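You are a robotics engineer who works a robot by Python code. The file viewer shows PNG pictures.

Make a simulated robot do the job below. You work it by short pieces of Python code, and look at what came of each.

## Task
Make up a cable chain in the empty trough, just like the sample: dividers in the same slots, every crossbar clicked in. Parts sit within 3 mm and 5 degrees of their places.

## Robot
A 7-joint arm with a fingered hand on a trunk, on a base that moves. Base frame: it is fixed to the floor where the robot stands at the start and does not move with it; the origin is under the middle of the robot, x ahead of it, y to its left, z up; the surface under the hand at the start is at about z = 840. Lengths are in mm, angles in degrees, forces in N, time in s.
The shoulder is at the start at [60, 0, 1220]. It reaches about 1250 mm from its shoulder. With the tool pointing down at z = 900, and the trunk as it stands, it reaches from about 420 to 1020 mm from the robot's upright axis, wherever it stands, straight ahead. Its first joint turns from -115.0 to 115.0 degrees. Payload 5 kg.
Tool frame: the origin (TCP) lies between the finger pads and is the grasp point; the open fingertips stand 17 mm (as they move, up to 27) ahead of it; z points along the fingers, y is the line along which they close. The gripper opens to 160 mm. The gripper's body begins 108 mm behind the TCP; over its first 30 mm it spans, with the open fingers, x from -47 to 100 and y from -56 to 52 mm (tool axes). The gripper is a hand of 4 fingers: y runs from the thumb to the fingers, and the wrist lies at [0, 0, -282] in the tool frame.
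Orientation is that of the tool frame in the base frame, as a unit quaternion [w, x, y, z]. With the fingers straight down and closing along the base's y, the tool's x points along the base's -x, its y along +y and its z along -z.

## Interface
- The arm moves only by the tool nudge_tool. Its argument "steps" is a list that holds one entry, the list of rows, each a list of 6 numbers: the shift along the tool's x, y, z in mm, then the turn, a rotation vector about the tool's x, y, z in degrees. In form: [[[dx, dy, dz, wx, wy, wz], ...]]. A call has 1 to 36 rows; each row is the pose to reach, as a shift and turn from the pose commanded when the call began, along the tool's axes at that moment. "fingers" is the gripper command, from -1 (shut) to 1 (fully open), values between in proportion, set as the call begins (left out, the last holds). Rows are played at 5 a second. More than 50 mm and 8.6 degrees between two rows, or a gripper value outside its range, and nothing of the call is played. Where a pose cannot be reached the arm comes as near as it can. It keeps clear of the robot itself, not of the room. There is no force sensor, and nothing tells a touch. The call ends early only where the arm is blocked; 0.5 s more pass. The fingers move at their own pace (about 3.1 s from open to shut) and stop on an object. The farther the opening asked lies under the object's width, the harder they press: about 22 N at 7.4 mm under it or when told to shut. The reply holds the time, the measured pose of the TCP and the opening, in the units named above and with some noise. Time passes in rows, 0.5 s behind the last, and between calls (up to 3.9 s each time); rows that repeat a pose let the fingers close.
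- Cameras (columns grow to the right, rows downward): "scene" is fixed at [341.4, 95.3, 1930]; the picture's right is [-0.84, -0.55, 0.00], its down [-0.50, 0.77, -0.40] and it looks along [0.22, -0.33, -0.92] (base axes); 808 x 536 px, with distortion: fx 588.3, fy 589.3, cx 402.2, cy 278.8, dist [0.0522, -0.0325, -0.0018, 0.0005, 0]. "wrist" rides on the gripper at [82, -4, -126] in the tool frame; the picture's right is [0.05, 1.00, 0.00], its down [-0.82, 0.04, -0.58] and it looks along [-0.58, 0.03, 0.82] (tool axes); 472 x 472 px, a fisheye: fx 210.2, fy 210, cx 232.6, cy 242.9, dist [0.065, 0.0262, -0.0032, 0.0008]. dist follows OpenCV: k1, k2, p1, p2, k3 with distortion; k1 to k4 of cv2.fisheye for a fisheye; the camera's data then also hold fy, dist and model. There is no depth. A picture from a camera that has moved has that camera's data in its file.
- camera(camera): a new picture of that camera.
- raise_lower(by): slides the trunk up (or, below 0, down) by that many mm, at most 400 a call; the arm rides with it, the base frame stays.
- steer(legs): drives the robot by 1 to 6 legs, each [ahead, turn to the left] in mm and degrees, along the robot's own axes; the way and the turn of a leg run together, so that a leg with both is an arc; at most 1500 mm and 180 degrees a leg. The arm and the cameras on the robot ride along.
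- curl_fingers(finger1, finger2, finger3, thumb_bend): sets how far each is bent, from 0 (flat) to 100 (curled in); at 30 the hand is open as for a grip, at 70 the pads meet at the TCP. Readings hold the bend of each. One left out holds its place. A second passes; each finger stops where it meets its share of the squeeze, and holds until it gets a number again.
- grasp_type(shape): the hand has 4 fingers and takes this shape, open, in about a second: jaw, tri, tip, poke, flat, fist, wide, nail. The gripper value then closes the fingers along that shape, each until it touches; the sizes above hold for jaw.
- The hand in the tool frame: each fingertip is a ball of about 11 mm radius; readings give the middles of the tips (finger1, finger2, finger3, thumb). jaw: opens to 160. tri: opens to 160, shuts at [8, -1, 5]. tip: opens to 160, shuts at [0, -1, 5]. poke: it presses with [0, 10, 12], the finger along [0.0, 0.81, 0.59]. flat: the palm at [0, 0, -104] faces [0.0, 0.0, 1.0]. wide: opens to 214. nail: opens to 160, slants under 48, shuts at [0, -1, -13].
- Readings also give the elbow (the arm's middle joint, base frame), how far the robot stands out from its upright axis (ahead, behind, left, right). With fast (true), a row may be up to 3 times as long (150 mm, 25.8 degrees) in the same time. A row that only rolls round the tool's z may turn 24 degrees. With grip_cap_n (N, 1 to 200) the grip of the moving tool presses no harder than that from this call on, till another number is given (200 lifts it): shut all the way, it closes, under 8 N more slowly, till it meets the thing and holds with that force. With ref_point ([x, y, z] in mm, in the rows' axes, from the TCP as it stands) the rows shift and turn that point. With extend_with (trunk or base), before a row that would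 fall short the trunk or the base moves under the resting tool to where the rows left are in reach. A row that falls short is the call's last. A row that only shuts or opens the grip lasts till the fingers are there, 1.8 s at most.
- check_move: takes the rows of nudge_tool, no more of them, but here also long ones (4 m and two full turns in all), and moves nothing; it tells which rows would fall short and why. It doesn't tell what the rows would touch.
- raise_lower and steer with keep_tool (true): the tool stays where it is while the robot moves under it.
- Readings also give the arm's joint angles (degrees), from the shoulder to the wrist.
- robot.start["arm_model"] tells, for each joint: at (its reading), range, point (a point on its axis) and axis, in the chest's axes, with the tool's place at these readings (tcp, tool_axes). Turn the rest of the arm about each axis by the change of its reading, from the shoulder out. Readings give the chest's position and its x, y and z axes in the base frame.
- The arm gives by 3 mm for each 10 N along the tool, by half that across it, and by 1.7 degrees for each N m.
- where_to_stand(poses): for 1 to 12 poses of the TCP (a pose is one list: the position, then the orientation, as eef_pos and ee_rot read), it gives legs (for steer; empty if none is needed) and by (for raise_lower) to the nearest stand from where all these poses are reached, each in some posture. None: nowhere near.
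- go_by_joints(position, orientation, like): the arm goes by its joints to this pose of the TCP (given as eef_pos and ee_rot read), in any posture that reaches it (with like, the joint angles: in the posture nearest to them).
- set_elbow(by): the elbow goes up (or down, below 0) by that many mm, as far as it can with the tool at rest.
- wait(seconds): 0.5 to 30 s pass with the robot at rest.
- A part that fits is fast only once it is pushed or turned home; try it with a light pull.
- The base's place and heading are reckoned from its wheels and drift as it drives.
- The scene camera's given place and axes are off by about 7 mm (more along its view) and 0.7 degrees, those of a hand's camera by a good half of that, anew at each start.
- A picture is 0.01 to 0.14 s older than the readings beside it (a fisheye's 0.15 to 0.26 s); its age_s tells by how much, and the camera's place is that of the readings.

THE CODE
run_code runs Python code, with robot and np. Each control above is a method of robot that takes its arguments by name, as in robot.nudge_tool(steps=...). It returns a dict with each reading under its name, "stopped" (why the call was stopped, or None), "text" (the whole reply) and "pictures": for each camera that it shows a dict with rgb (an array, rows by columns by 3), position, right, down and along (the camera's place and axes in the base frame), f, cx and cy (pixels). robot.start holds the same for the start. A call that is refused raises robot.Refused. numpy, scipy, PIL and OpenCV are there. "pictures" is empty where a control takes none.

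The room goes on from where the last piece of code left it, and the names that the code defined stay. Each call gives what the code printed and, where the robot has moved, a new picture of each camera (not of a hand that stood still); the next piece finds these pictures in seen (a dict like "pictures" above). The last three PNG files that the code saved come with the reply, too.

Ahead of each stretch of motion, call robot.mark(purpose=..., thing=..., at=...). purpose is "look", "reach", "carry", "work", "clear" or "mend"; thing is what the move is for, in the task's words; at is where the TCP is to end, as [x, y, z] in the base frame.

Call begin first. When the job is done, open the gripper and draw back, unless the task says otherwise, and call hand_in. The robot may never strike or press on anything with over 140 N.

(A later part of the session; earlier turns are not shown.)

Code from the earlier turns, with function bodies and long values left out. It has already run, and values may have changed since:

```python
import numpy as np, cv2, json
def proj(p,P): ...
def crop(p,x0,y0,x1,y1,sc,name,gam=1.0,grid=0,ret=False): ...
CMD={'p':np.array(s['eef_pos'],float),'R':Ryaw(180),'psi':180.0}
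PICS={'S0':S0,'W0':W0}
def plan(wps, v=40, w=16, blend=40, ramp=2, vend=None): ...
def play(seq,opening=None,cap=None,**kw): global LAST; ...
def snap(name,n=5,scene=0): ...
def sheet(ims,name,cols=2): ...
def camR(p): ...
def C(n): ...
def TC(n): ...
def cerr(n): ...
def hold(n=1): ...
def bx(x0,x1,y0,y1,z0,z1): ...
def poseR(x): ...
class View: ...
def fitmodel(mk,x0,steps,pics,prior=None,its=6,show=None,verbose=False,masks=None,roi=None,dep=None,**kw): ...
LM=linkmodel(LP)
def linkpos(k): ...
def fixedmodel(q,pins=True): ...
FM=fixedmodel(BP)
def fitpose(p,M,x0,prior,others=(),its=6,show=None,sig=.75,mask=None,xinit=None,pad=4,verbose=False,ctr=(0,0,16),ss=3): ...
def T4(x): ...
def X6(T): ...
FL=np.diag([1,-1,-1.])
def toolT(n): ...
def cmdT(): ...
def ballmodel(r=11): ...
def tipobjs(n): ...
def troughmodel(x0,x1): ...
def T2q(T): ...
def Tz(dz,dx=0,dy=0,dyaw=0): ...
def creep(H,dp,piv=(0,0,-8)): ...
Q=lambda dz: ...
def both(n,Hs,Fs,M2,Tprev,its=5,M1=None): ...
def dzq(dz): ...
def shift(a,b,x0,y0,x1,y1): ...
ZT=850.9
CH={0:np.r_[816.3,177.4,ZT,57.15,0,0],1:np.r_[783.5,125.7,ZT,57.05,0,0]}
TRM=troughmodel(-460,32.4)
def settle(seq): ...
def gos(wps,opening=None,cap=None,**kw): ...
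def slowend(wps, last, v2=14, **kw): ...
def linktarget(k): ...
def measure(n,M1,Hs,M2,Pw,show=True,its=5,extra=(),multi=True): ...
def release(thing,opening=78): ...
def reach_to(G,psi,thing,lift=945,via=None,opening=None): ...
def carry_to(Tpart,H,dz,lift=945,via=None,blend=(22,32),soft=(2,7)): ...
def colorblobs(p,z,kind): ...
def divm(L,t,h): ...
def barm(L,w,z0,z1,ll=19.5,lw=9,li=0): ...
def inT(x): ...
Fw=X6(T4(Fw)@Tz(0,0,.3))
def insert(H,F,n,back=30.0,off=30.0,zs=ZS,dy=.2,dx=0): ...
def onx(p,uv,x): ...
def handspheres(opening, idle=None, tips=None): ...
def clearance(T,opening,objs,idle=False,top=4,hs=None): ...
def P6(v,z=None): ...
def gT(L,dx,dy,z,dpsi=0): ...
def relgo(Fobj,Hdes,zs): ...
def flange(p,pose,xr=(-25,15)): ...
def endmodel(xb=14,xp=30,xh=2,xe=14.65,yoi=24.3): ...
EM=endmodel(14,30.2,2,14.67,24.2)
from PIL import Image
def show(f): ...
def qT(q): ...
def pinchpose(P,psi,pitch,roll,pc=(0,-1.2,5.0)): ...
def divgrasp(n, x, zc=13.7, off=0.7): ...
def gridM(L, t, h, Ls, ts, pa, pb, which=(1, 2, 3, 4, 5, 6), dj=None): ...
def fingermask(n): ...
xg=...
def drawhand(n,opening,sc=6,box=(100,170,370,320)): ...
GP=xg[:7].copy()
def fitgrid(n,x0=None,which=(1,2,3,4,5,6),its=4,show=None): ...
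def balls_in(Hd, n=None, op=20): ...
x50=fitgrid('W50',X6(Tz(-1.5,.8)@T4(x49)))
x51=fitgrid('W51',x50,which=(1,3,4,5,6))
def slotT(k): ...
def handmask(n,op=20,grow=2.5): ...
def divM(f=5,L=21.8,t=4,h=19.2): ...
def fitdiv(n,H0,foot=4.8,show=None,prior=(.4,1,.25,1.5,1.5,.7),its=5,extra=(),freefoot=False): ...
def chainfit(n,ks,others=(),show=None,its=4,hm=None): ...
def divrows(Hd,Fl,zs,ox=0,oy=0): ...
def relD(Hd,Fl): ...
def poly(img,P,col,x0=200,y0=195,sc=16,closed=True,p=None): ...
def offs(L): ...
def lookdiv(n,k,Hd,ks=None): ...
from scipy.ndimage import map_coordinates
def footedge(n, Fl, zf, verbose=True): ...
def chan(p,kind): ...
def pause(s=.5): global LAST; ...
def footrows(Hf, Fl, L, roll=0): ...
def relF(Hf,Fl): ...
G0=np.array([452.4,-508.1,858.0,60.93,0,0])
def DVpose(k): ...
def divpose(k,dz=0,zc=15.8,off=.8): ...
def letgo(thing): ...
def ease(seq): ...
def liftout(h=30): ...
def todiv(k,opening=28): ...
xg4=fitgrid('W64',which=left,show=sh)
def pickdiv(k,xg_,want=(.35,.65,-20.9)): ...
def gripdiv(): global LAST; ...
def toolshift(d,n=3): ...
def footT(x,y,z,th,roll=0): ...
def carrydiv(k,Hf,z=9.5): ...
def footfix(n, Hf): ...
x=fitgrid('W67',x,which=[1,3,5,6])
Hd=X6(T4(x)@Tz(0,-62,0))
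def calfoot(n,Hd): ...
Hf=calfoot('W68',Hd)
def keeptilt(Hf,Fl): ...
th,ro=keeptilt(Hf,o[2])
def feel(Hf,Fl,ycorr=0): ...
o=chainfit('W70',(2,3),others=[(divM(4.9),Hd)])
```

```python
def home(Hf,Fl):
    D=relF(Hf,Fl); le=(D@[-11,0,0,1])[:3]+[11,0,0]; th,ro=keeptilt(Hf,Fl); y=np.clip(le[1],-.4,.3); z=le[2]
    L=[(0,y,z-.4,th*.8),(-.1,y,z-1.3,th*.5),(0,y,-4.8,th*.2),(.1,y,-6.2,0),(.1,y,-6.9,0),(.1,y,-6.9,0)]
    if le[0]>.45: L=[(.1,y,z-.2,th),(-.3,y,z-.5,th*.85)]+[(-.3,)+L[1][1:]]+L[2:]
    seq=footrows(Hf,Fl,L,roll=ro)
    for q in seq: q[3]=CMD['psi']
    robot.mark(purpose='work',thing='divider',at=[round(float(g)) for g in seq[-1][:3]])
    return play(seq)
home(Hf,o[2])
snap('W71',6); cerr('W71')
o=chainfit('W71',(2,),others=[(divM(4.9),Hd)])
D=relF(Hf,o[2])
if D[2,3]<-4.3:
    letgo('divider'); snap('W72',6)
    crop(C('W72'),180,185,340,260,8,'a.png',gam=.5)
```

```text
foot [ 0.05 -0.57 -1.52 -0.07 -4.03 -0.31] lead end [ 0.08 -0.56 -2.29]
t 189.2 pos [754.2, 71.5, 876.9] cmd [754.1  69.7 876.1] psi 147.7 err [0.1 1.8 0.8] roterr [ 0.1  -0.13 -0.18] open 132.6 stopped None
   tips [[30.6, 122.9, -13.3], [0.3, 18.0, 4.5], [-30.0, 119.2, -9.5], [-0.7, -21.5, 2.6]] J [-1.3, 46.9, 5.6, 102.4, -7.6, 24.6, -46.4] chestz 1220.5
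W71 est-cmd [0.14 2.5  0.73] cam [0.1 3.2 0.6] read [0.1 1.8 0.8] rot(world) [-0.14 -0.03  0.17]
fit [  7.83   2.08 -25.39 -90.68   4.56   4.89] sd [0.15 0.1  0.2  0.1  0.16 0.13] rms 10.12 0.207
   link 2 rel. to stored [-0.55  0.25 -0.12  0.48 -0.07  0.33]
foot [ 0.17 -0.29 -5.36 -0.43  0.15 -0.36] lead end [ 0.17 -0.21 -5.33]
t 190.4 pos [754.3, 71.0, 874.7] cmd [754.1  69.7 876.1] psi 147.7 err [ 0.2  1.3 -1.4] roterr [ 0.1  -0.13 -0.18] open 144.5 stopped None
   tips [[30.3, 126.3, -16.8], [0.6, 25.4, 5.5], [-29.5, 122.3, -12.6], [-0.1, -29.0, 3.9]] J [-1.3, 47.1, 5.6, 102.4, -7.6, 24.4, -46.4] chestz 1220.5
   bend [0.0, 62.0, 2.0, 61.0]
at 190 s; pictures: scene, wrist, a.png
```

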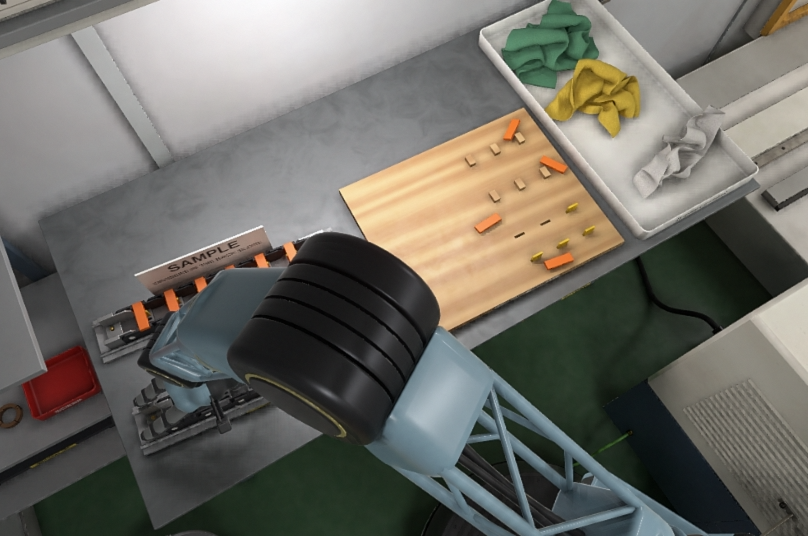

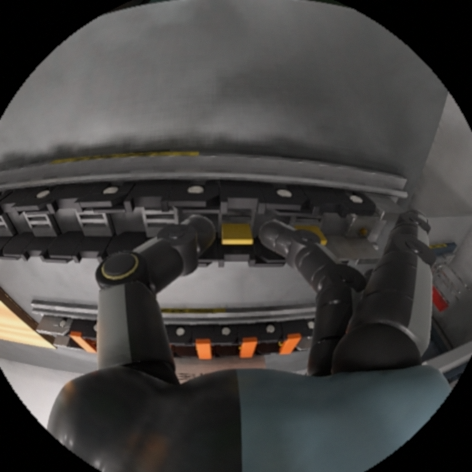

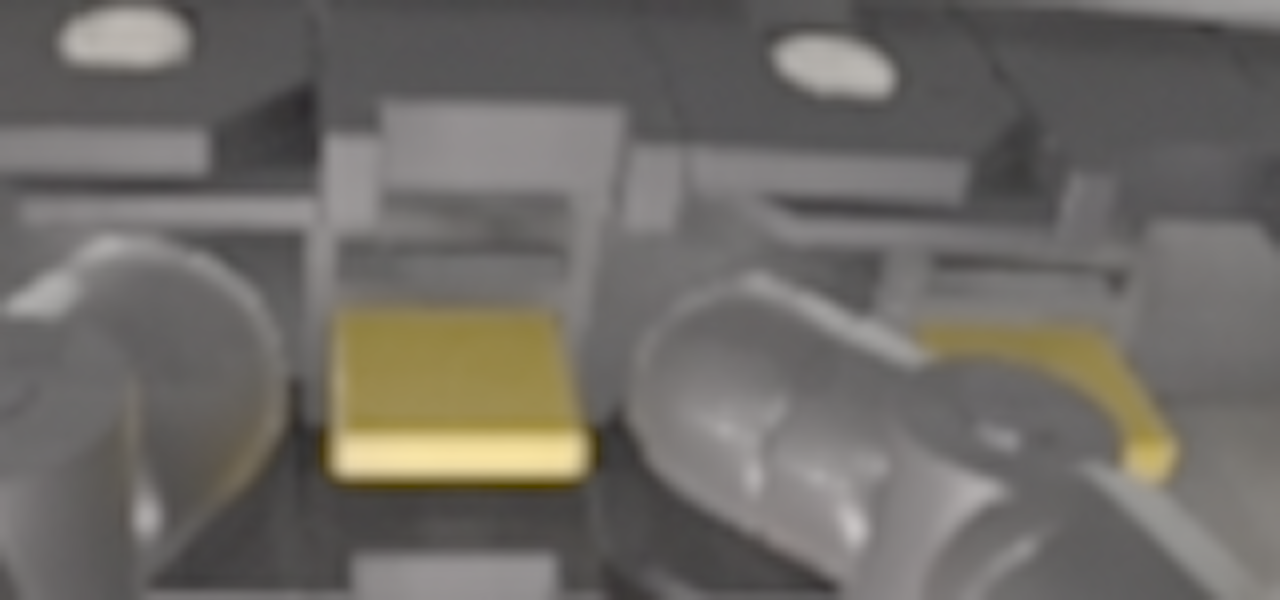

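```python
CH[2]=X6(toolT('W71')@T4(o[2])); CH[2][2]=ZT; CH[2][4:]=0
def bias(n,k,Hd_):
    c=PICS[n]['cmd']; T=np.eye(4); T[:3,:3]=c['R']@FL; T[:3,3]=c['p']
    return (DVpose(k)[:3]-(T@T4(Hd_))[:3,3]).round(2)   # actual minus commanded place of the hand
print('W47',bias('W47',2,xg[7:13]),'W50',bias('W50',2,x50),'W51',bias('W51',2,x51))
print('W64',bias('W64',4,X6(T4(xg4)@Tz(0,-62))),'W65',bias('W65',4,np.array([2.09,-.02,-21.22,-90,4.7,4.5])),'W66',bias('W66',4,np.array([.42,1.3,-21.52,-90,4.7,4.5])),'W67',bias('W67',4,np.array([-.15,1.16,-20.56,-90,4.7,4.5])))
liftout(); r=todiv(6); print(r['bend'],r['shape'])
snap('W73',8); cerr('W73')
left=[1,3,5,6]
xg6=fitgrid('W73',which=left); print('W73',bias('W73',6,X6(T4(xg6)@Tz(0,-124))))
```

```text
W47 [0.42 1.91 1.28] W50 [-0.48  0.9   1.04] W51 [-0.41  0.63 -0.1 ]
W64 [-0.25  1.81 -0.42] W65 [ 0.92  0.37 -0.03] W66 [1.29 0.87 0.63] W67 [ 0.82  1.06 -0.38]
t 191.5 pos [755.1, 70.6, 906.8] cmd [754.1  69.7 906.1] psi 147.7 err [1.  0.9 0.7] roterr [ 0.1  -0.13 -0.18] open 144.5 stopped None
   tips [[30.3, 126.3, -16.8], [0.6, 25.4, 5.5], [-30.0, 122.9, -13.5], [-0.1, -29.0, 3.9]] J [-0.8, 44.3, 6.2, 102.7, -7.5, 26.9, -46.6] chestz 1220.4
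t 196.5 pos [391.9, -615.2, 897.3] cmd [ 390.9 -616.5  900.1] psi 150.9 err [ 1.   1.3 -2.8] roterr [-0.06  0.08  0.22] open 28.1 stopped None
   tips [[30.6, 122.0, -13.1], [-0.4, 24.2, 6.2], [-30.8, 124.8, -14.7], [-0.2, -27.0, 4.7]] J [77.0, 48.4, 18.0, 97.8, -12.9, 35.3, -115.3] chestz 1220.3
[3.0, 63.0, 1.0, 63.0] tip
W73 est-cmd [ 1.21  1.86 -2.33] cam [ 1.5  2.4 -1.8] read [ 1.   1.3 -2.8] rot(world) [ 0.09  0.   -0.21]
W73 grid in tool [   3.51 -119.36  -49.43  -89.71    4.55    4.15] [0.09 0.12 0.23 0.05 0.14 0.16] [3.39] world [ 451.62 -507.09  857.9    61.     -0.01    0.17]
W73 [ 1.84  1.   -2.22]
at 197 s; pictures: scene, wrist
```

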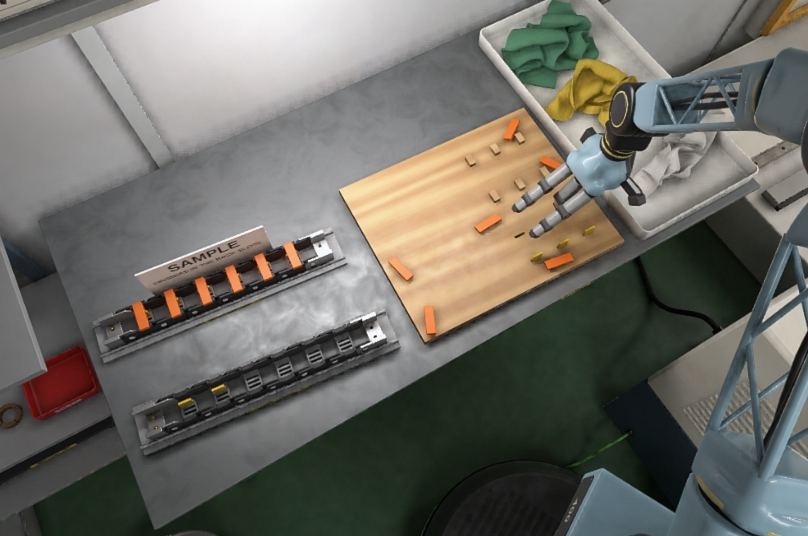

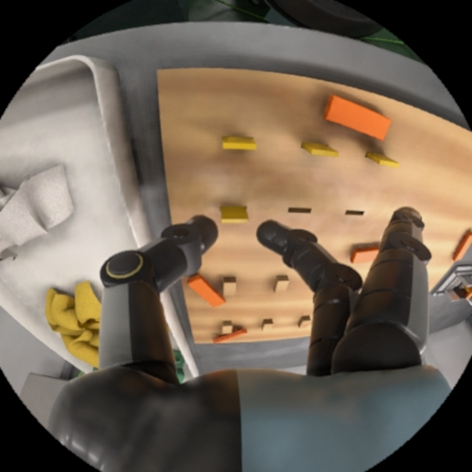

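```python
def pickdiv(n,k,xg_,want=(.35,.75,-20.8)):
    D=T4(xg_)@Tz(0,-62*((k-1)//2),60*(k%2)); d=D[:3,3]-np.array(want); b=bias(n,k,X6(D)); adj=.5*(b-np.array([.6,.9,-.6])); print('shift in tool',d.round(2),'adj',adj.round(2))
    q=hold()[0].copy(); q0=q.copy(); q[:3]+=cmdT()[:3,:3]@d+adj
    lat=(q-q0); lat[2]=0; dz=q[2]-q0[2]
    return play([q0+lat*a+np.array([0,0,dz*b_,0,0,0]) for a,b_ in ((.6,.2),(1,.6),(1,.9),(1,1),(1,1))])
def atdiv(n,k,R0,which,org=(.35,.75,-20.8)):
    snap(n,6); off=np.array([-62*((k-1)//2),60*(k%2),0.])
    x=fitgrid(n,np.r_[np.array(org)-poseR(R0)@off,R0[3:]],which=which)
    Hd=X6(T4(x)@Tz(0,*off[:2])); print(Hd.round(2),balls_in(Hd).tolist(),'bias',bias(n,k,Hd)); return Hd
pickdiv('W73',6,xg6)
Hd=atdiv('W74',6,xg6,left)
```

```text
shift in tool [  2.54   3.5  -18.79] adj [ 0.62  0.05 -0.81]
t 197.6 pos [390.4, -618.2, 879.4] cmd [ 389.5 -617.7  880.2] psi 150.9 err [ 0.9 -0.5 -0.8] roterr [ 0.27 -0.    0.18] open 27.8 stopped None
   tips [[30.6, 122.0, -13.1], [-0.4, 24.2, 6.2], [-30.8, 124.8, -14.7], [-0.2, -27.0, 4.7]] J [76.8, 50.1, 17.5, 97.3, -13.3, 34.0, -115.3] chestz 1220.4
W74 grid in tool [   1.33 -123.64  -31.56  -89.63    4.58    4.22] [0.09 0.13 0.21 0.06 0.13 0.16] [3.01] world [ 452.35 -507.77  857.34   60.97    0.25    0.19]
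[  0.54  -0.04 -21.65 -89.63   4.58   4.22] [[19.37, 0.57, 16.86], [-24.12, 0.8, 16.16]] bias [ 0.93  0.13 -0.61]
at 198 s; pictures: scene, wrist
```

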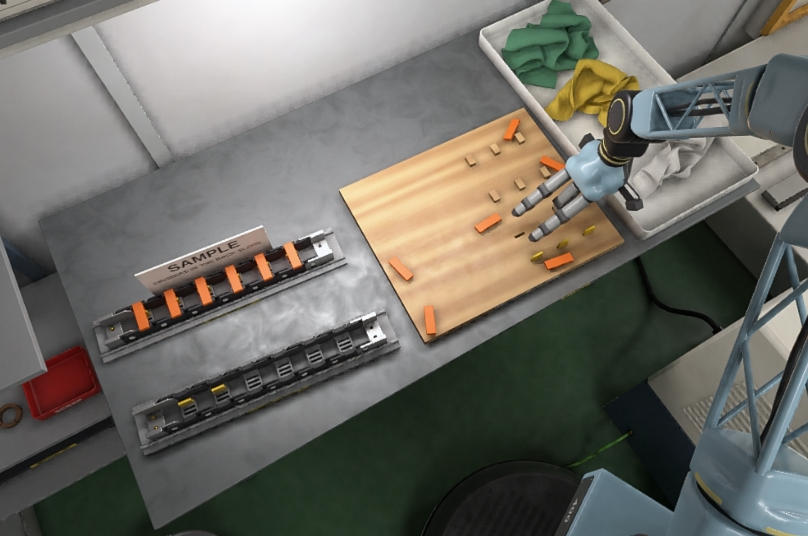

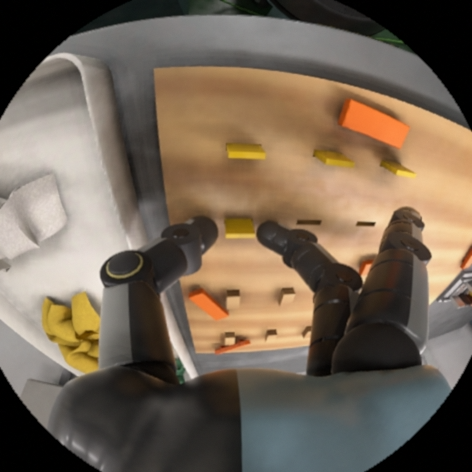

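```python
def gripcarry(nA,nB,kd,kl,Hd,which):
    gripdiv()
    Hd=atdiv(nA,kd,Hd,which,org=Hd[:3]+[0,.2,.8])
    Hd[1]=.4*Hd[1]+.6*.9; Hd[3]=-90.8; Hf=X6(T4(Hd)@Tz(-3.9,-.2,-.5))
    Tl=T4(np.array(CH[kl],float)); q=T2q(Tl@footT(1,.6,4.8,4)@np.linalg.inv(T4(Hf))); q[:3]-=np.array([.8,2.2,-.3])
    robot.mark(purpose='carry',thing='divider',at=[round(float(g)) for g in (Tl@footT(0,0,-5,0)@np.linalg.inv(T4(Hf)))[:3,3]])
    p=hold()[0]; pre=[p+np.array([0,0,z_,0,0,0]) for z_ in (3,10)]; a=p.copy(); a[2]=930; b=q.copy(); b[2]=935
    z0=CMD['p'][2]; CMD['p']=CMD['p']+[0,0,10]
    try: seq=plan([a,b,q],blend=[20,22],ramp=2)
    finally: CMD['p'][2]=z0
    play(pre+ease(seq))
    snap(nB,10); cerr(nB)
    o=chainfit(nB,(kl,kl+1) if kl<6 else (6,5),others=[(divM(4.9),Hd)]+placed(nB,kl))
    Hf=calfoot(nB,Hd); print(Hf.round(2)); relF(Hf,o[kl])
    crop(C(nB),180,185,300,260,11,'a.png',gam=.5)
    return Hd,Hf,o
def placed(n,kl):
    Ti=np.linalg.inv(toolT(n)); return [(divM(0),X6(Ti@T4(np.array(CH[j],float))@Tz(7,0,-8))) for j in range(max(1,kl-2),kl)]
left=[1,3,5]
Hd,Hf,o=gripcarry('W75','W76',6,3,Hd,left)
```

```text
t 198.9 pos [390.6, -617.8, 878.4] cmd [ 389.5 -617.7  880.2] psi 150.9 err [ 1.1 -0.1 -1.8] roterr [-0.06  0.08  0.19] open 19.9 stopped None
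   tips [[29.8, 111.6, -2.7], [-0.3, 17.8, 5.6], [-30.1, 111.8, -5.2], [0.2, -21.2, 3.0]] J [76.9, 50.2, 17.5, 97.4, -13.3, 34.0, -115.3] chestz 1220.3
t 199.9 pos [390.5, -617.9, 878.5] cmd [ 389.5 -617.7  880.2] psi 150.9 err [ 1.  -0.2 -1.7] roterr [-0.09 -0.04  0.33] open 131.9 stopped None
   tips [[30.1, 122.4, -13.6], [-0.3, 17.8, 5.6], [-29.7, 125.8, -15.5], [0.3, -20.0, 3.3]] J [76.9, 50.2, 17.5, 97.4, -13.3, 34.0, -115.3] chestz 1220.3
[3.0, 66.0, 0.0, 65.0]
W75 grid in tool [   1.47 -123.57  -30.36  -89.72    4.83    4.12] [0.09 0.18 0.28 0.06 0.2  0.22] [3.08] world [ 452.32 -507.49  858.15   60.92    0.31    0.08]
[  0.87  -0.01 -19.92 -89.72   4.83   4.12] [[19.47, 0.13, 15.25], [-24.01, 0.27, 14.37]] bias [ 1.4   0.06 -2.3 ]
t 205.2 pos [720.8, 19.9, 887.2] cmd [720.   18.4 887.5] psi 147.3 err [ 0.8  1.5 -0.3] roterr [-0.29 -0.16 -0.2 ] open 132.4 stopped None
   tips [[29.8, 122.9, -11.9], [-0.3, 17.8, 5.6], [-30.5, 127.1, -15.7], [0.3, -20.0, 3.3]] J [8.4, 43.4, 10.0, 110.3, -4.5, 18.4, -55.3] chestz 1220.3
W76 est-cmd [0.15 2.35 0.04] cam [-0.5  3.2  0.4] read [ 0.8  1.5 -0.3] rot(world) [ 0.05 -0.37  0.12]
fit [  8.29   4.09 -34.96 -90.56   9.07   4.69] sd [0.17 0.1  0.26 0.1  0.16 0.14] rms 10.14 0.22
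   link 3 rel. to stored [-0.46 -0.19  0.92  0.05  0.    0.26]
fit [ 10.05  62.31 -24.26 -90.57   9.19   4.78] sd [0.13 0.13 0.25 0.09 0.13 0.1 ] rms 7.55 0.215
   link 4 rel. to stored [-0.13  1.04  2.21 -0.07  0.12  0.36]
W76 edge [-0.15 -0.45] ends [-11.   11.5]
[  0.8    0.86 -23.82 -90.8    4.83   4.12]
foot [ 1.5   1.51  5.04  0.11 -4.25 -0.55] lead end [1.53 1.49 4.23]
at 205 s; pictures: scene, wrist, a.png
```

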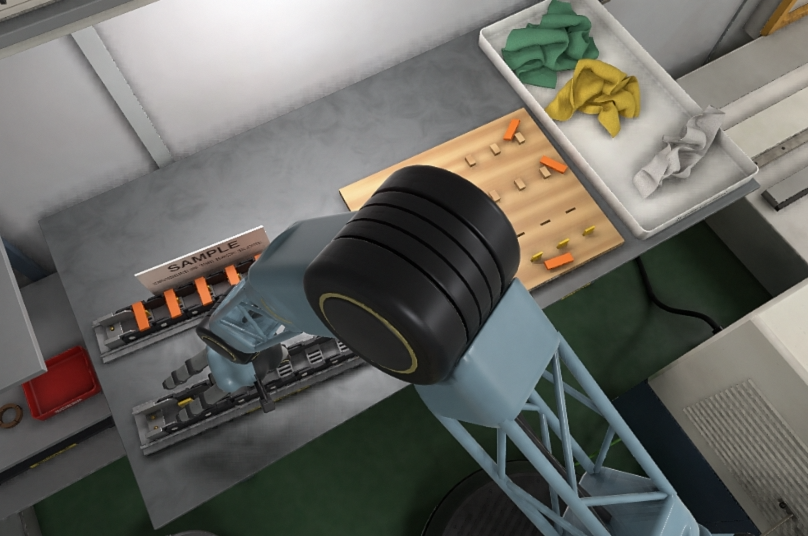

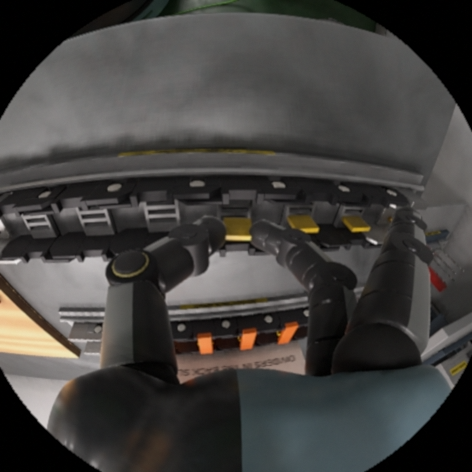

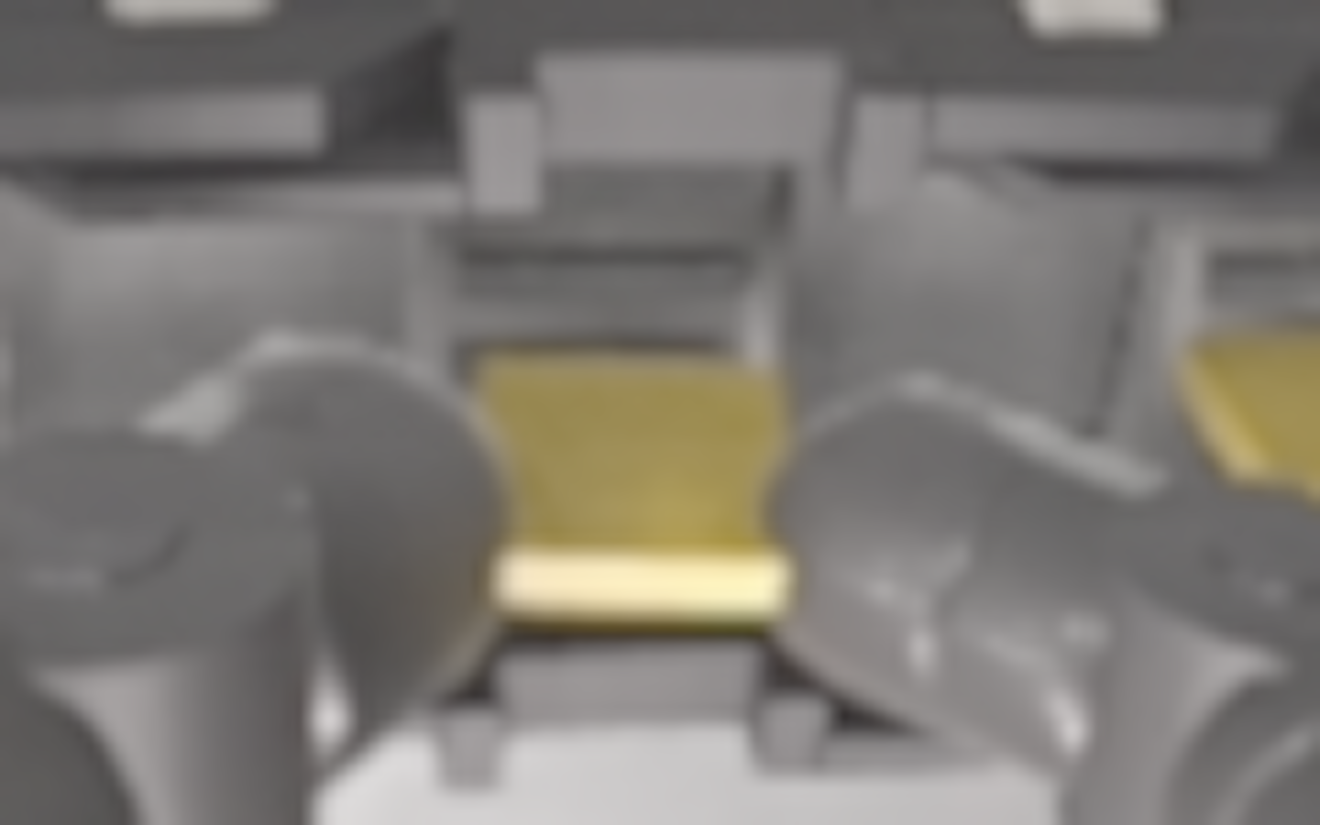

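```python
def alongray(X,dz,n):
    c=TC(n)['position']; X=X.copy(); d=X[:3]-c; X[:3]+=d*dz/d[2]; return X
def feel(Hf,Fl,ycorr=.25):
    D=relF(Hf,Fl); le=(D@[-11,0,0,1])[:3]+[11,0,0]; dx=.9-le[0]; dy=-(le[1]+ycorr); dz=-le[2]
    L=[(dx,dy+y,min(0,dz+z)) for y,z in ((-.3,1.9),(-.7,1.15),(0,.8),(.7,.5),(0,.2),(-.7,-.1),(0,-.45),(.4,-.9),(0,-1.5),(0,-2.0),(0,-2.0),(0,-2.0))]
    return play(offs(L))
def finish(nA,nB,nC,kl,Hd,Hf,ref):
    snap(nA,8)
    o=chainfit(nA,(kl,),others=[(divM(4.9),Hd)]+placed(nA,kl)); s=shift(PICS[ref],PICS[nA],222,230,256,246); print('slip',s)
    D=relF(Hf,o[kl]); le=(D@[-11,0,0,1])[:3]+[11,0,0]
    if le[2]>-1.3 or s[1]>.45:
        crop(C(nA),180,185,300,260,11,'a.png',gam=.5); print('NOT IN'); return o
    home(Hf,o[kl]); snap(nB,6)
    o=chainfit(nB,(kl,),others=[(divM(4.9),Hd)]+placed(nB,kl)); D=relF(Hf,o[kl]); print('slip',shift(PICS[ref],PICS[nB],222,230,256,246))
    if D[2,3]<-4.3:
        CH[kl]=X6(toolT(nB)@T4(o[kl])); CH[kl][2]=ZT; CH[kl][4:]=0
        letgo('divider'); snap(nC,6); crop(C(nC),180,185,340,260,8,'a.png',gam=.5)
    else: crop(C(nB),180,185,300,260,11,'a.png',gam=.5); print('NOT HOME')
    return o
Hf=alongray(Hf,-.4,'W76'); Fl=alongray(o[3],.4,'W76')
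feel(Hf,Fl)
o=finish('W77','W78','W79',3,Hd,Hf,'W76')
```

```text
foot [ 1.65  1.04  4.29  0.11 -4.25 -0.55] lead end [1.68 1.02 3.48]
t 207.8 pos [721.0, 18.6, 880.7] cmd [720.6  17.  882. ] psi 147.3 err [ 0.4  1.6 -1.3] roterr [-0.29 -0.16 -0.2 ] open 132.4 stopped None
   tips [[29.8, 122.9, -11.9], [-0.3, 17.8, 5.6], [-30.5, 127.1, -15.7], [0.3, -20.0, 3.3]] J [8.5, 44.0, 9.9, 110.0, -4.6, 18.0, -55.4] chestz 1220.3
fit [  9.33   2.02 -28.8  -90.81   8.98   4.67] sd [0.16 0.1  0.21 0.1  0.16 0.14] rms 10.7 0.253
   link 3 rel. to stored [-0.28 -0.77  0.96 -0.18 -0.1   0.25]
slip [-0.05  0.04]
foot [ 0.56 -0.31 -1.62  0.34 -4.13 -0.57] lead end [ 0.59 -0.38 -2.42]
foot [ 0.56 -0.31 -1.62  0.34 -4.13 -0.57] lead end [ 0.59 -0.38 -2.42]
t 209.4 pos [721.3, 19.5, 877.7] cmd [721.4  18.1 876.9] psi 147.3 err [-0.1  1.4  0.8] roterr [-0.03 -0.31  0.05] open 132.0 stopped None
   tips [[29.8, 122.9, -11.9], [-0.3, 17.8, 5.6], [-30.5, 127.1, -15.7], [0.3, -20.0, 3.3]] J [2.9, 44.6, 5.1, 108.1, -5.9, 21.2, -51.6] chestz 1220.4
fit [  8.91   1.57 -25.69 -89.84   4.68   4.89] sd [0.16 0.1  0.21 0.1  0.16 0.13] rms 11.01 0.252
   link 3 rel. to stored [-1.27 -0.53  0.38  0.57  0.01  0.34]
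foot [ 0.58 -0.17 -4.82 -0.96  0.07 -0.7 ] lead end [ 0.58  0.02 -4.81]
slip [-0.07  0.22]
t 210.6 pos [722.1, 20.2, 875.3] cmd [721.4  18.1 876.9] psi 147.3 err [ 0.7  2.1 -1.6] roterr [-0.06 -0.42  0.04] open 142.0 stopped None
   tips [[30.4, 126.0, -15.7], [0.6, 27.0, 5.2], [-30.5, 127.1, -15.7], [-0.1, -27.3, 3.2]] J [2.9, 44.6, 5.1, 108.1, -5.9, 21.1, -51.6] chestz 1220.3
   bend [0.0, 62.0, 0.0, 62.0]
at 211 s; pictures: scene, wrist, a.png
```

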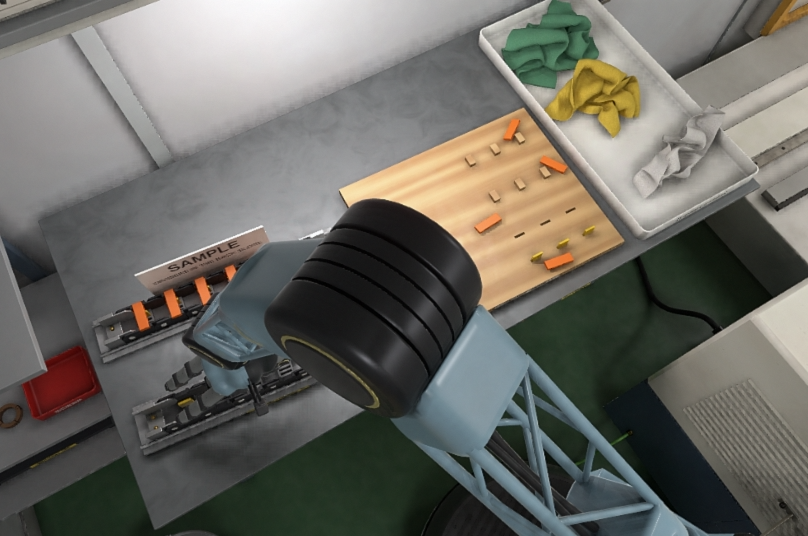

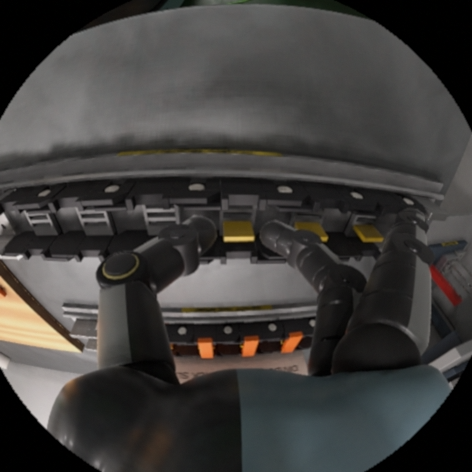

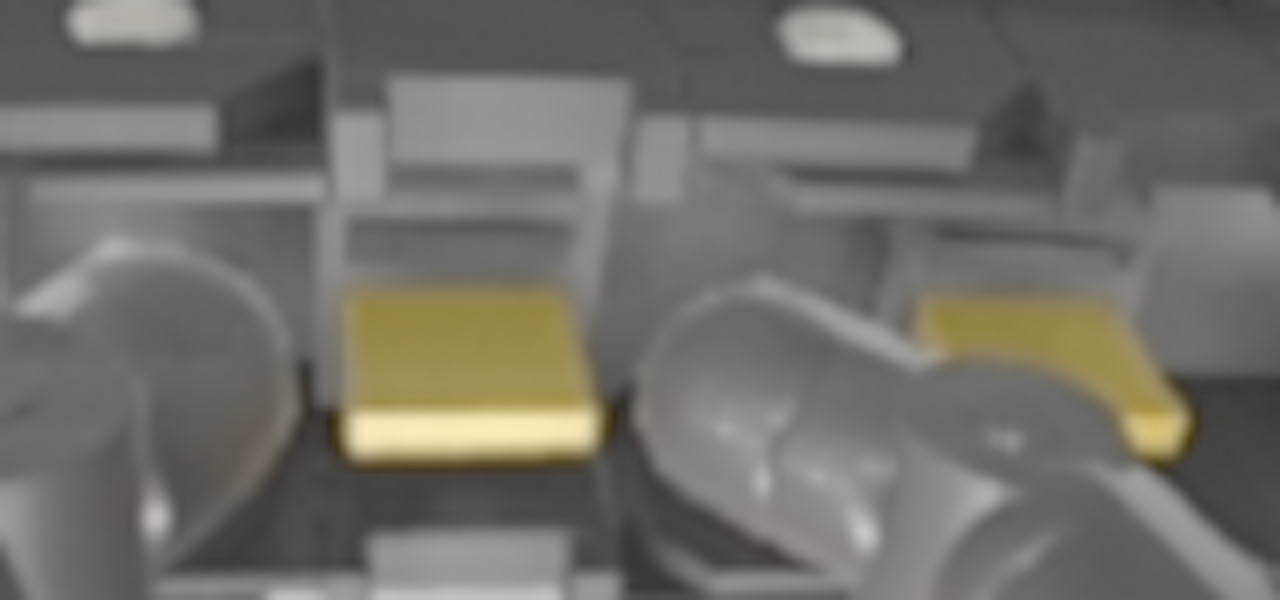

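```python
def fitgrid(n,x0=None,which=(1,2,3,4,5,6),its=4,show=None,empty=None):
    if x0 is None: x0=X6(np.linalg.inv(toolT(n))@T4(G0))
    M=gridM(*GP,which=which)
    for k in (EMPTY if empty is None else empty):
        c=(-62*((k-1)//2),60*(k%2)); M.append(bx(c[0]-11.8,c[0]+11.8,c[1]-2.7,c[1]+2.7,-.01,.01))
    x,sd,rms=fitmodel(lambda x,i:[(M,x)],x0,[.3,.3,.4,.25,.4,.4],[TC(n)],prior=[2,2,2,1,.5,.5],its=its,show=show,sig=.75,masks=[fingermask(n)|handmask(n,26,1)])
    print(n,'grid in tool',x.round(2),sd.round(2),rms,'world',X6(toolT(n)@T4(x)).round(2)); return x
EMPTY=[2,4,6]
for n,x0 in (('W73',xg6),('W74',np.array([1.33,-123.64,-31.56,-89.63,4.58,4.22])),('W75',np.array([1.47,-123.57,-30.36,-89.72,4.83,4.12]))):
    x=fitgrid(n,x0,which=[1,3,5]+([6] if n!='W75' else []),empty=[2,4]); print(X6(T4(x)@Tz(0,-124)).round(2))
liftout(); r=todiv(1); print(r['bend'],r['shape'])
snap('W80',8); cerr('W80')
sh=[]; xg1=fitgrid('W80',which=left,show=sh); sheet(sh,'a.png',1)
pickdiv('W80',1,xg1)
Hd=atdiv('W81',1,xg1,left)
```

```text
W73 grid in tool [   3.53 -119.32  -49.8   -89.74    4.7     4.31] [0.06 0.09 0.12 0.04 0.09 0.1 ] [3.79] world [ 451.62 -507.1   857.53   60.97    0.14    0.34]
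[  2.96   4.26 -39.63 -89.74   4.7    4.31]
W74 grid in tool [   1.26 -123.57  -31.55  -89.69    4.61    4.23] [0.07 0.1  0.12 0.05 0.08 0.1 ] [3.5] world [ 452.37 -507.87  857.35   60.91    0.26    0.2 ]
[  0.59   0.03 -21.59 -89.69   4.61   4.23]
W75 grid in tool [   1.47 -123.59  -30.59  -89.75    4.72    4.32] [0.07 0.12 0.13 0.05 0.13 0.1 ] [3.39] world [ 452.35 -507.46  857.92   60.9     0.19    0.29]
[  0.93  -0.01 -20.4  -89.75   4.72   4.32]
t 211.6 pos [721.6, 18.3, 906.7] cmd [721.4  18.1 906.9] psi 147.3 err [ 0.2  0.2 -0.2] roterr [-0.06 -0.42  0.04] open 143.2 stopped None
   tips [[30.4, 126.0, -15.7], [0.3, 26.9, 5.9], [-30.5, 127.1, -15.7], [0.7, -27.9, 4.0]] J [3.4, 41.7, 5.6, 108.7, -5.8, 23.5, -51.7] chestz 1220.3
t 215.8 pos [398.5, -476.8, 900.4] cmd [ 398.8 -479.   900.1] psi 150.9 err [-0.3  2.2  0.3] roterr [0.05 0.06 0.08] open 28.9 stopped None
   tips [[29.8, 125.0, -15.1], [-0.3, 25.2, 6.7], [-30.6, 125.3, -14.9], [0.4, -27.0, 4.3]] J [70.9, 40.1, 16.4, 116.5, -11.9, 23.7, -108.5] chestz 1220.3
[1.0, 63.0, 1.0, 63.0] tip
W80 est-cmd [0.31 2.66 0.03] cam [ 0.9  3.1 -0.2] read [-0.3  2.2  0.3] rot(world) [-0.05  0.04 -0.04]
W80 grid in tool [-58.91   3.56 -46.51 -90.05   4.77   3.82] [0.13 0.11 0.16 0.08 0.14 0.08] [3.74] world [ 453.27 -506.47  857.72   60.82    0.34   -0.17]
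shift in tool [  0.61   2.42 -21.73] adj [-0.62 -0.01  0.54]
t 217.0 pos [396.9, -479.5, 879.1] cmd [ 398.6 -480.1  878.8] psi 150.9 err [-1.7  0.6  0.3] roterr [0.3  0.11 0.07] open 29.5 stopped None
   tips [[29.8, 125.0, -15.1], [-0.3, 25.2, 6.7], [-30.6, 125.3, -14.9], [0.4, -27.0, 4.3]] J [70.1, 42.2, 15.4, 116.1, -12.6, 21.8, -108.1] chestz 1220.4
W81 grid in tool [-60.27   0.75 -26.13 -89.93   4.53   3.98] [0.13 0.09 0.15 0.08 0.13 0.08] [3.67] world [ 452.06 -508.75  856.97   60.87    0.33   -0.04]
[ -0.42   0.5  -21.98 -89.93   4.53   3.98] [[19.9, 1.58, 17.13], [-23.58, 1.59, 16.49]] bias [-0.93  1.    1.04]
at 217 s; pictures: scene, wrist, a.png
```

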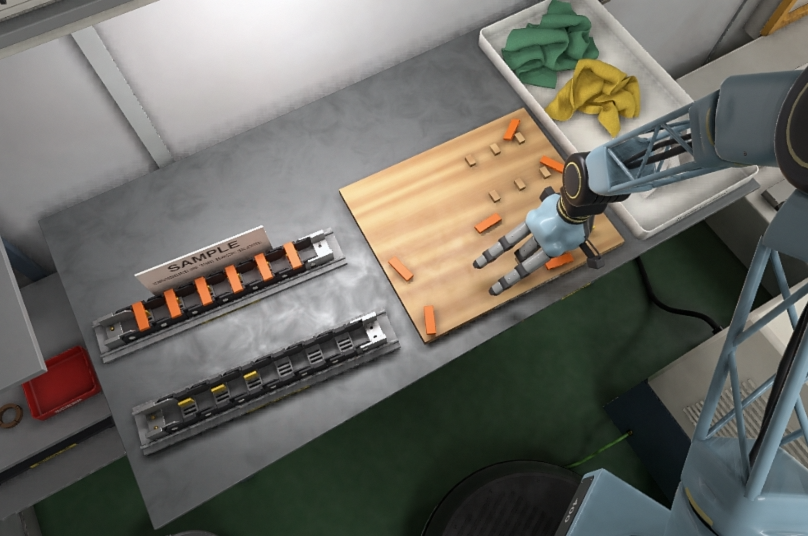

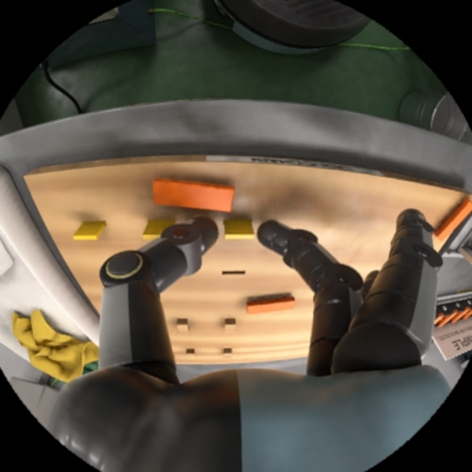

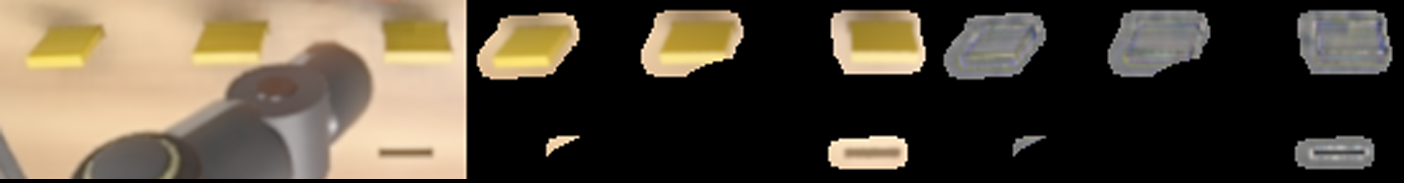

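```python
p=C('W81'); a=crop(p,190,145,330,175,9,None,gam=.6,ret=True); Image.fromarray(cv2.resize(a[::-1,::-1].copy(),None,fx=1,fy=3,interpolation=cv2.INTER_CUBIC)).save('b.png')
left=[3,5]
Hd,Hf,o=gripcarry('W82','W83',1,4,Hd,left)
```

```text
t 218.1 pos [397.2, -479.6, 878.7] cmd [ 398.6 -480.1  878.8] psi 150.9 err [-1.4  0.5 -0.1] roterr [-0.02 -0.16 -0.04] open 19.0 stopped None
   tips [[30.6, 121.2, -9.7], [0.6, 18.2, 5.9], [-30.1, 121.8, -11.3], [0.5, -22.4, 4.6]] J [70.6, 42.3, 15.8, 116.2, -12.5, 21.7, -108.4] chestz 1220.3
t 219.0 pos [396.9, -479.1, 877.8] cmd [ 398.6 -480.1  878.8] psi 150.9 err [-1.7  1.  -1. ] roterr [-0.04 -0.27  0.07] open 136.8 stopped None
   tips [[30.3, 127.2, -16.0], [-0.5, 18.6, 4.8], [-30.1, 123.7, -12.8], [0.4, -20.8, 2.6]] J [70.7, 42.4, 15.9, 116.1, -12.5, 21.7, -108.5] chestz 1220.3
[0.0, 67.0, 2.0, 65.0]
W82 grid in tool [-59.91   0.81 -25.24 -89.93   4.47   4.62] [0.14 0.1  0.14 0.1  0.18 0.2 ] [4.37] world [ 451.94 -507.65  857.29   60.91   -0.06    0.39]
[ -0.1    0.52 -20.42 -89.93   4.47   4.62] [[20.06, 1.33, 15.57], [-23.43, 1.34, 14.98]] bias [-0.49  0.92 -0.48]
t 223.5 pos [687.1, -28.3, 887.8] cmd [686.6 -30.5 887.9] psi 147.4 err [ 0.5  2.2 -0.1] roterr [-0.31 -0.12 -0.24] open 136.6 stopped None
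   tips [[30.3, 127.2, -16.0], [-0.5, 18.6, 4.8], [-30.1, 123.7, -12.8], [0.4, -20.8, 2.6]] J [13.1, 41.4, 9.8, 115.2, -3.0, 15.6, -61.3] chestz 1220.6
W83 est-cmd [ 0.49  2.66 -0.37] cam [ 0.4  3.1 -0.6] read [ 0.5  2.2 -0.1] rot(world) [ 0.13 -0.33  0.18]
fit [  8.73   3.8  -32.56 -89.79   8.87   5.05] sd [0.16 0.1  0.28 0.13 0.17 0.13] rms 11.94 0.367
   link 4 rel. to stored [-0.04  1.26  3.28  0.82  0.18  0.09]
fit [ 10.08  62.1  -24.33 -91.88   8.96   6.08] sd [0.11 0.12 0.2  0.11 0.13 0.09] rms 10.6 0.344
   link 5 rel. to stored [ 1.13  1.53  2.48 -1.34  0.1   1.44]
W83 edge [-0.1 -0.3] ends [-11.1   11.25]
[ -0.03   1.3  -24.29 -90.8    4.47   4.62]
foot [ 1.16  0.02  2.25 -0.62 -4.47 -0.29] lead end [1.2  0.14 1.39]
at 224 s; pictures: scene, wrist, b.png, a.png
```

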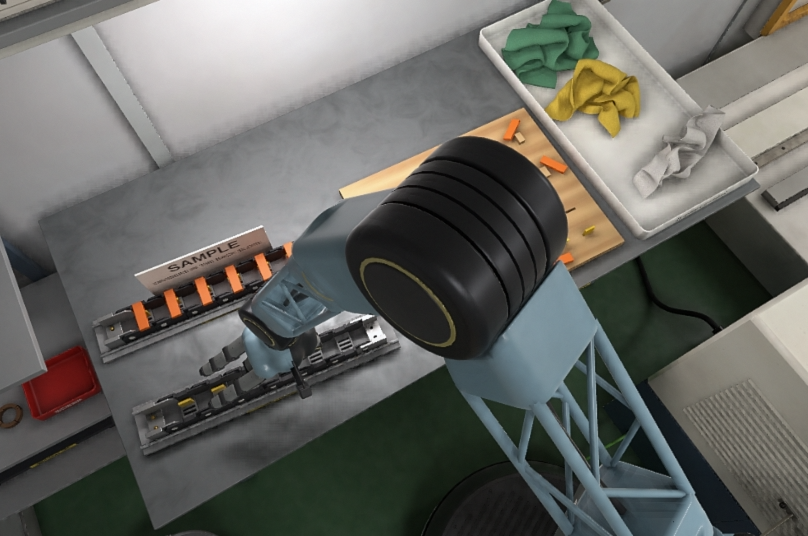

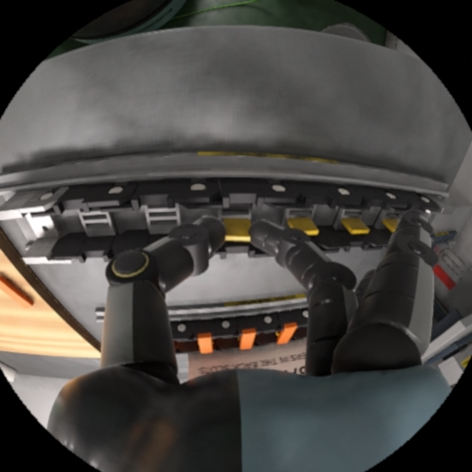

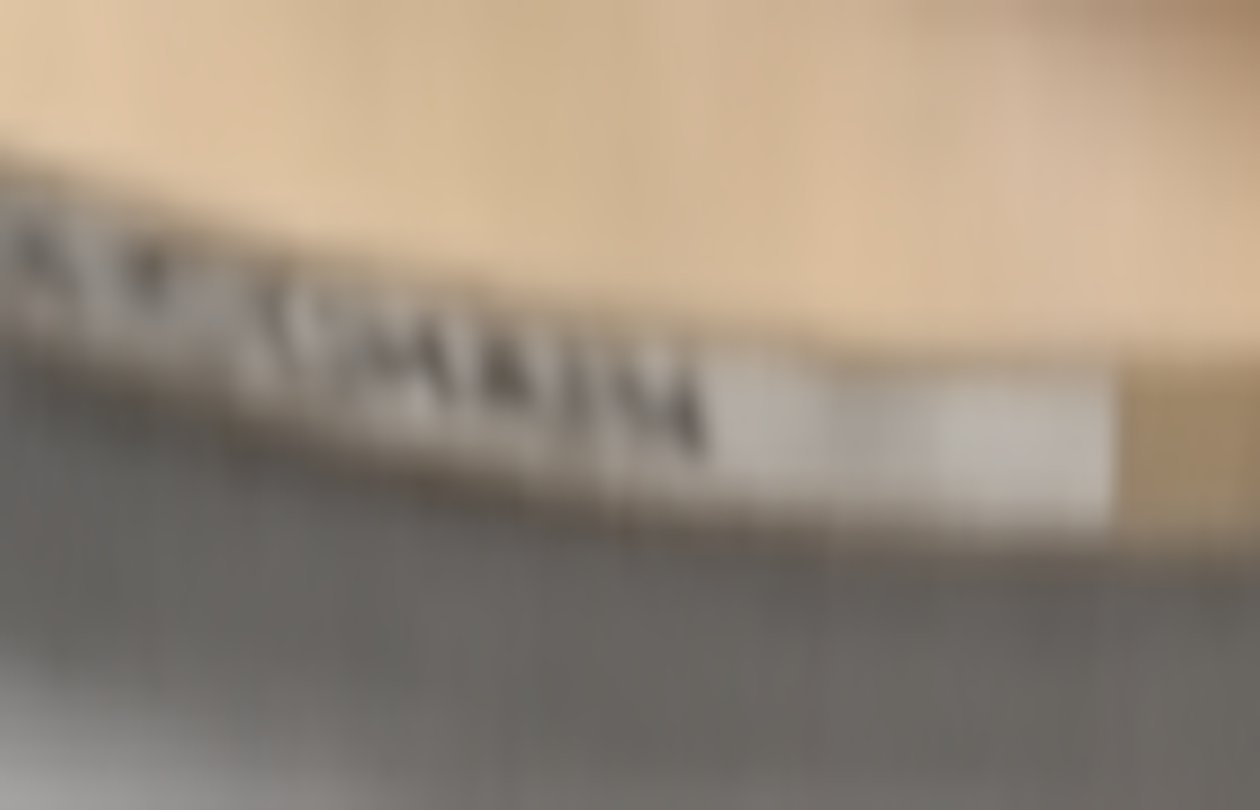

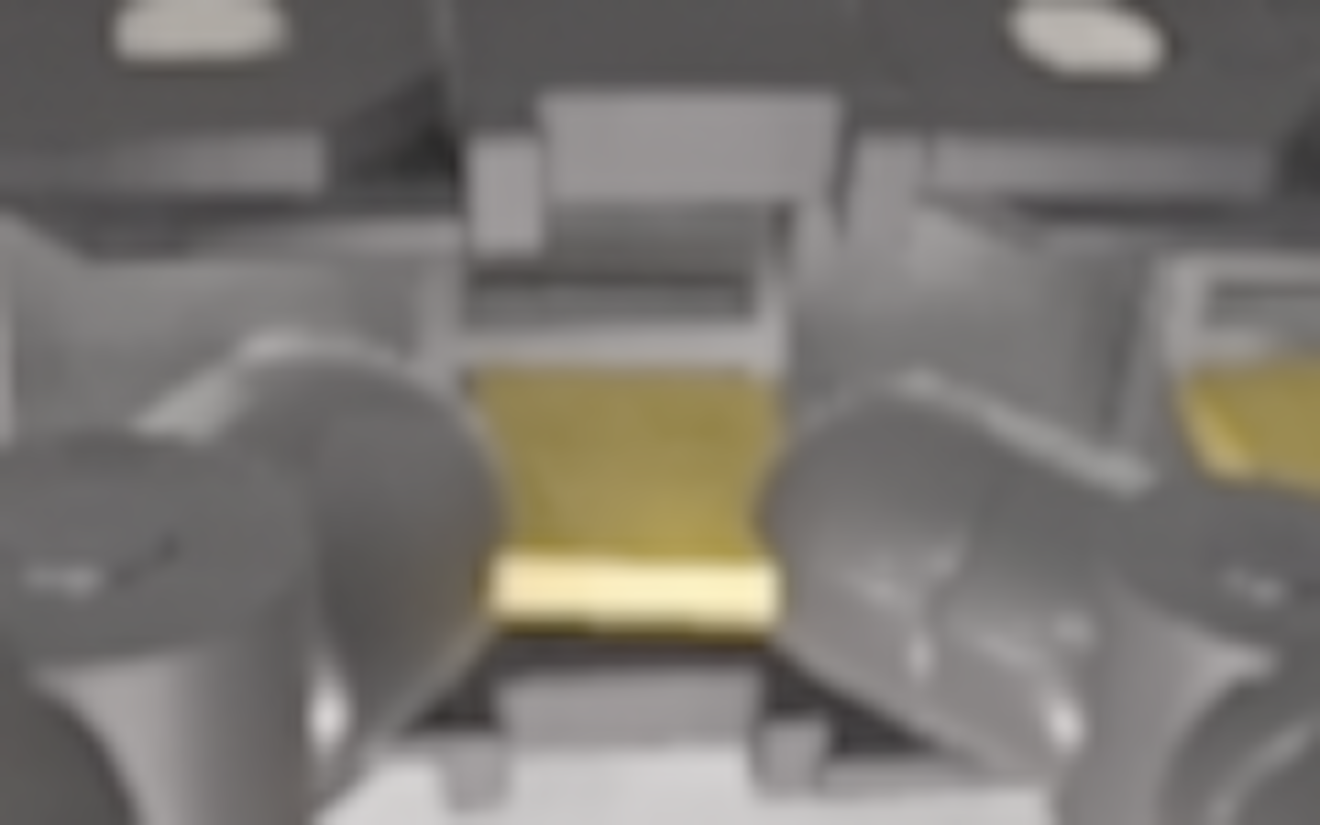

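```python
def chainfit(n,ks,others=(),show=None,its=4,hm=None,pre=True,ndiv=None):
    Ti=np.linalg.inv(toolT(n)); out={}; hm=handmask(n) if hm is None else hm
    MM=lambda j:{0:FM,7:EM}.get(j,LM); k0=ks[0]
    if pre:
        # common shift first: the link, its two neighbours and the trough as one body
        js=[j for j in (k0-1,k0,k0+1) if 0<=j<=7]; P=[(MM(j),X6(Ti@T4(np.array(CH[j],float)))) for j in js]; Tr=(TRM,X6(Ti@T4(Fw)))
        dv=[(divM(0),X6(Ti@T4(np.array(CH[j],float))@Tz(7,0,-8))) for j in NDIV if abs(j-k0)<=2]
        sh_=lambda O,x:[(m,p+np.r_[x,0,0,0]) for m,p in O]
        x,sd,rms=fitmodel(lambda x,i:sh_(P+[Tr]+dv,x)+list(others),[0,0,0],[.4,.4,.6],[TC(n)],prior=[2,2,2],its=5,sig=.75,masks=[hm],roi=lambda x,i:sh_(P,x),ss=2)
        print(n,'common shift',x.round(2),rms); Ti=T4(np.r_[x,0,0,0])@Ti
    for k in ks:
        F0=X6(Ti@T4(np.array(CH[k],float)))
        oth=list(others)+[(TRM,X6(Ti@T4(Fw)))]+[(MM(j),X6(Ti@T4(np.array(CH[j],float)))) for j in (k-1,k+1) if 0<=j<=7]
        oth+=[(divM(0),X6(Ti@T4(np.array(CH[j],float))@Tz(7,0,-8))) for j in NDIV if abs(j-k)<=1]
        out[k]=fitpose(TC(n),MM(k),F0,[1,1,.5,1,.2,.2],others=oth,its=its,show=show,mask=hm)
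        print('   link',k,'rel. to common',X6(np.linalg.inv(T4(F0))@T4(out[k])).round(2))
    return out
def placed(n,kl): return []
NDIV=[1,2,3]; sh=[]
o=chainfit('W83',(4,3,5,6),others=[(divM(4.9),Hd)],show=sh); relF(Hf,o[4])
sheet(sh[:3],'a.png',1)
crop(C('W83'),0,140,472,280,3,'b.png',gam=.5)
```

```text
W83 common shift [ 0.39 -0.69  0.59] [12.81]
fit [  7.76   3.69 -34.25 -90.25   8.82   5.  ] sd [0.17 0.1  0.29 0.14 0.17 0.14] rms 11.95 0.372
   link 4 rel. to common [-0.25 -0.3   1.06  0.38  0.09  0.1 ]
fit [  5.84 -54.42 -43.63 -90.64   8.63   4.87] sd [0.19 0.22 0.39 0.18 0.18 0.18] rms 9.9 0.247
   link 3 rel. to common [ 0.36 -0.96  0.75 -0.46 -0.13  0.04]
fit [  9.9   62.26 -24.58 -91.75   8.83   6.09] sd [0.11 0.13 0.21 0.11 0.13 0.09] rms 10.68 0.347
   link 5 rel. to common [ 0.42  0.88  1.57 -1.2  -0.02  1.42]
fit [  9.45 120.04 -15.89 -91.24   8.79   5.54] sd [0.12 0.18 0.19 0.09 0.13 0.07] rms 13.61 0.384
   link 6 rel. to common [ 1.91  0.16  1.45 -0.4  -0.02  0.79]
foot [ 0.87  1.14  3.81 -0.17 -4.38 -0.3 ] lead end [0.9  1.17 2.97]
at 224 s; pictures: a.png, b.png
```

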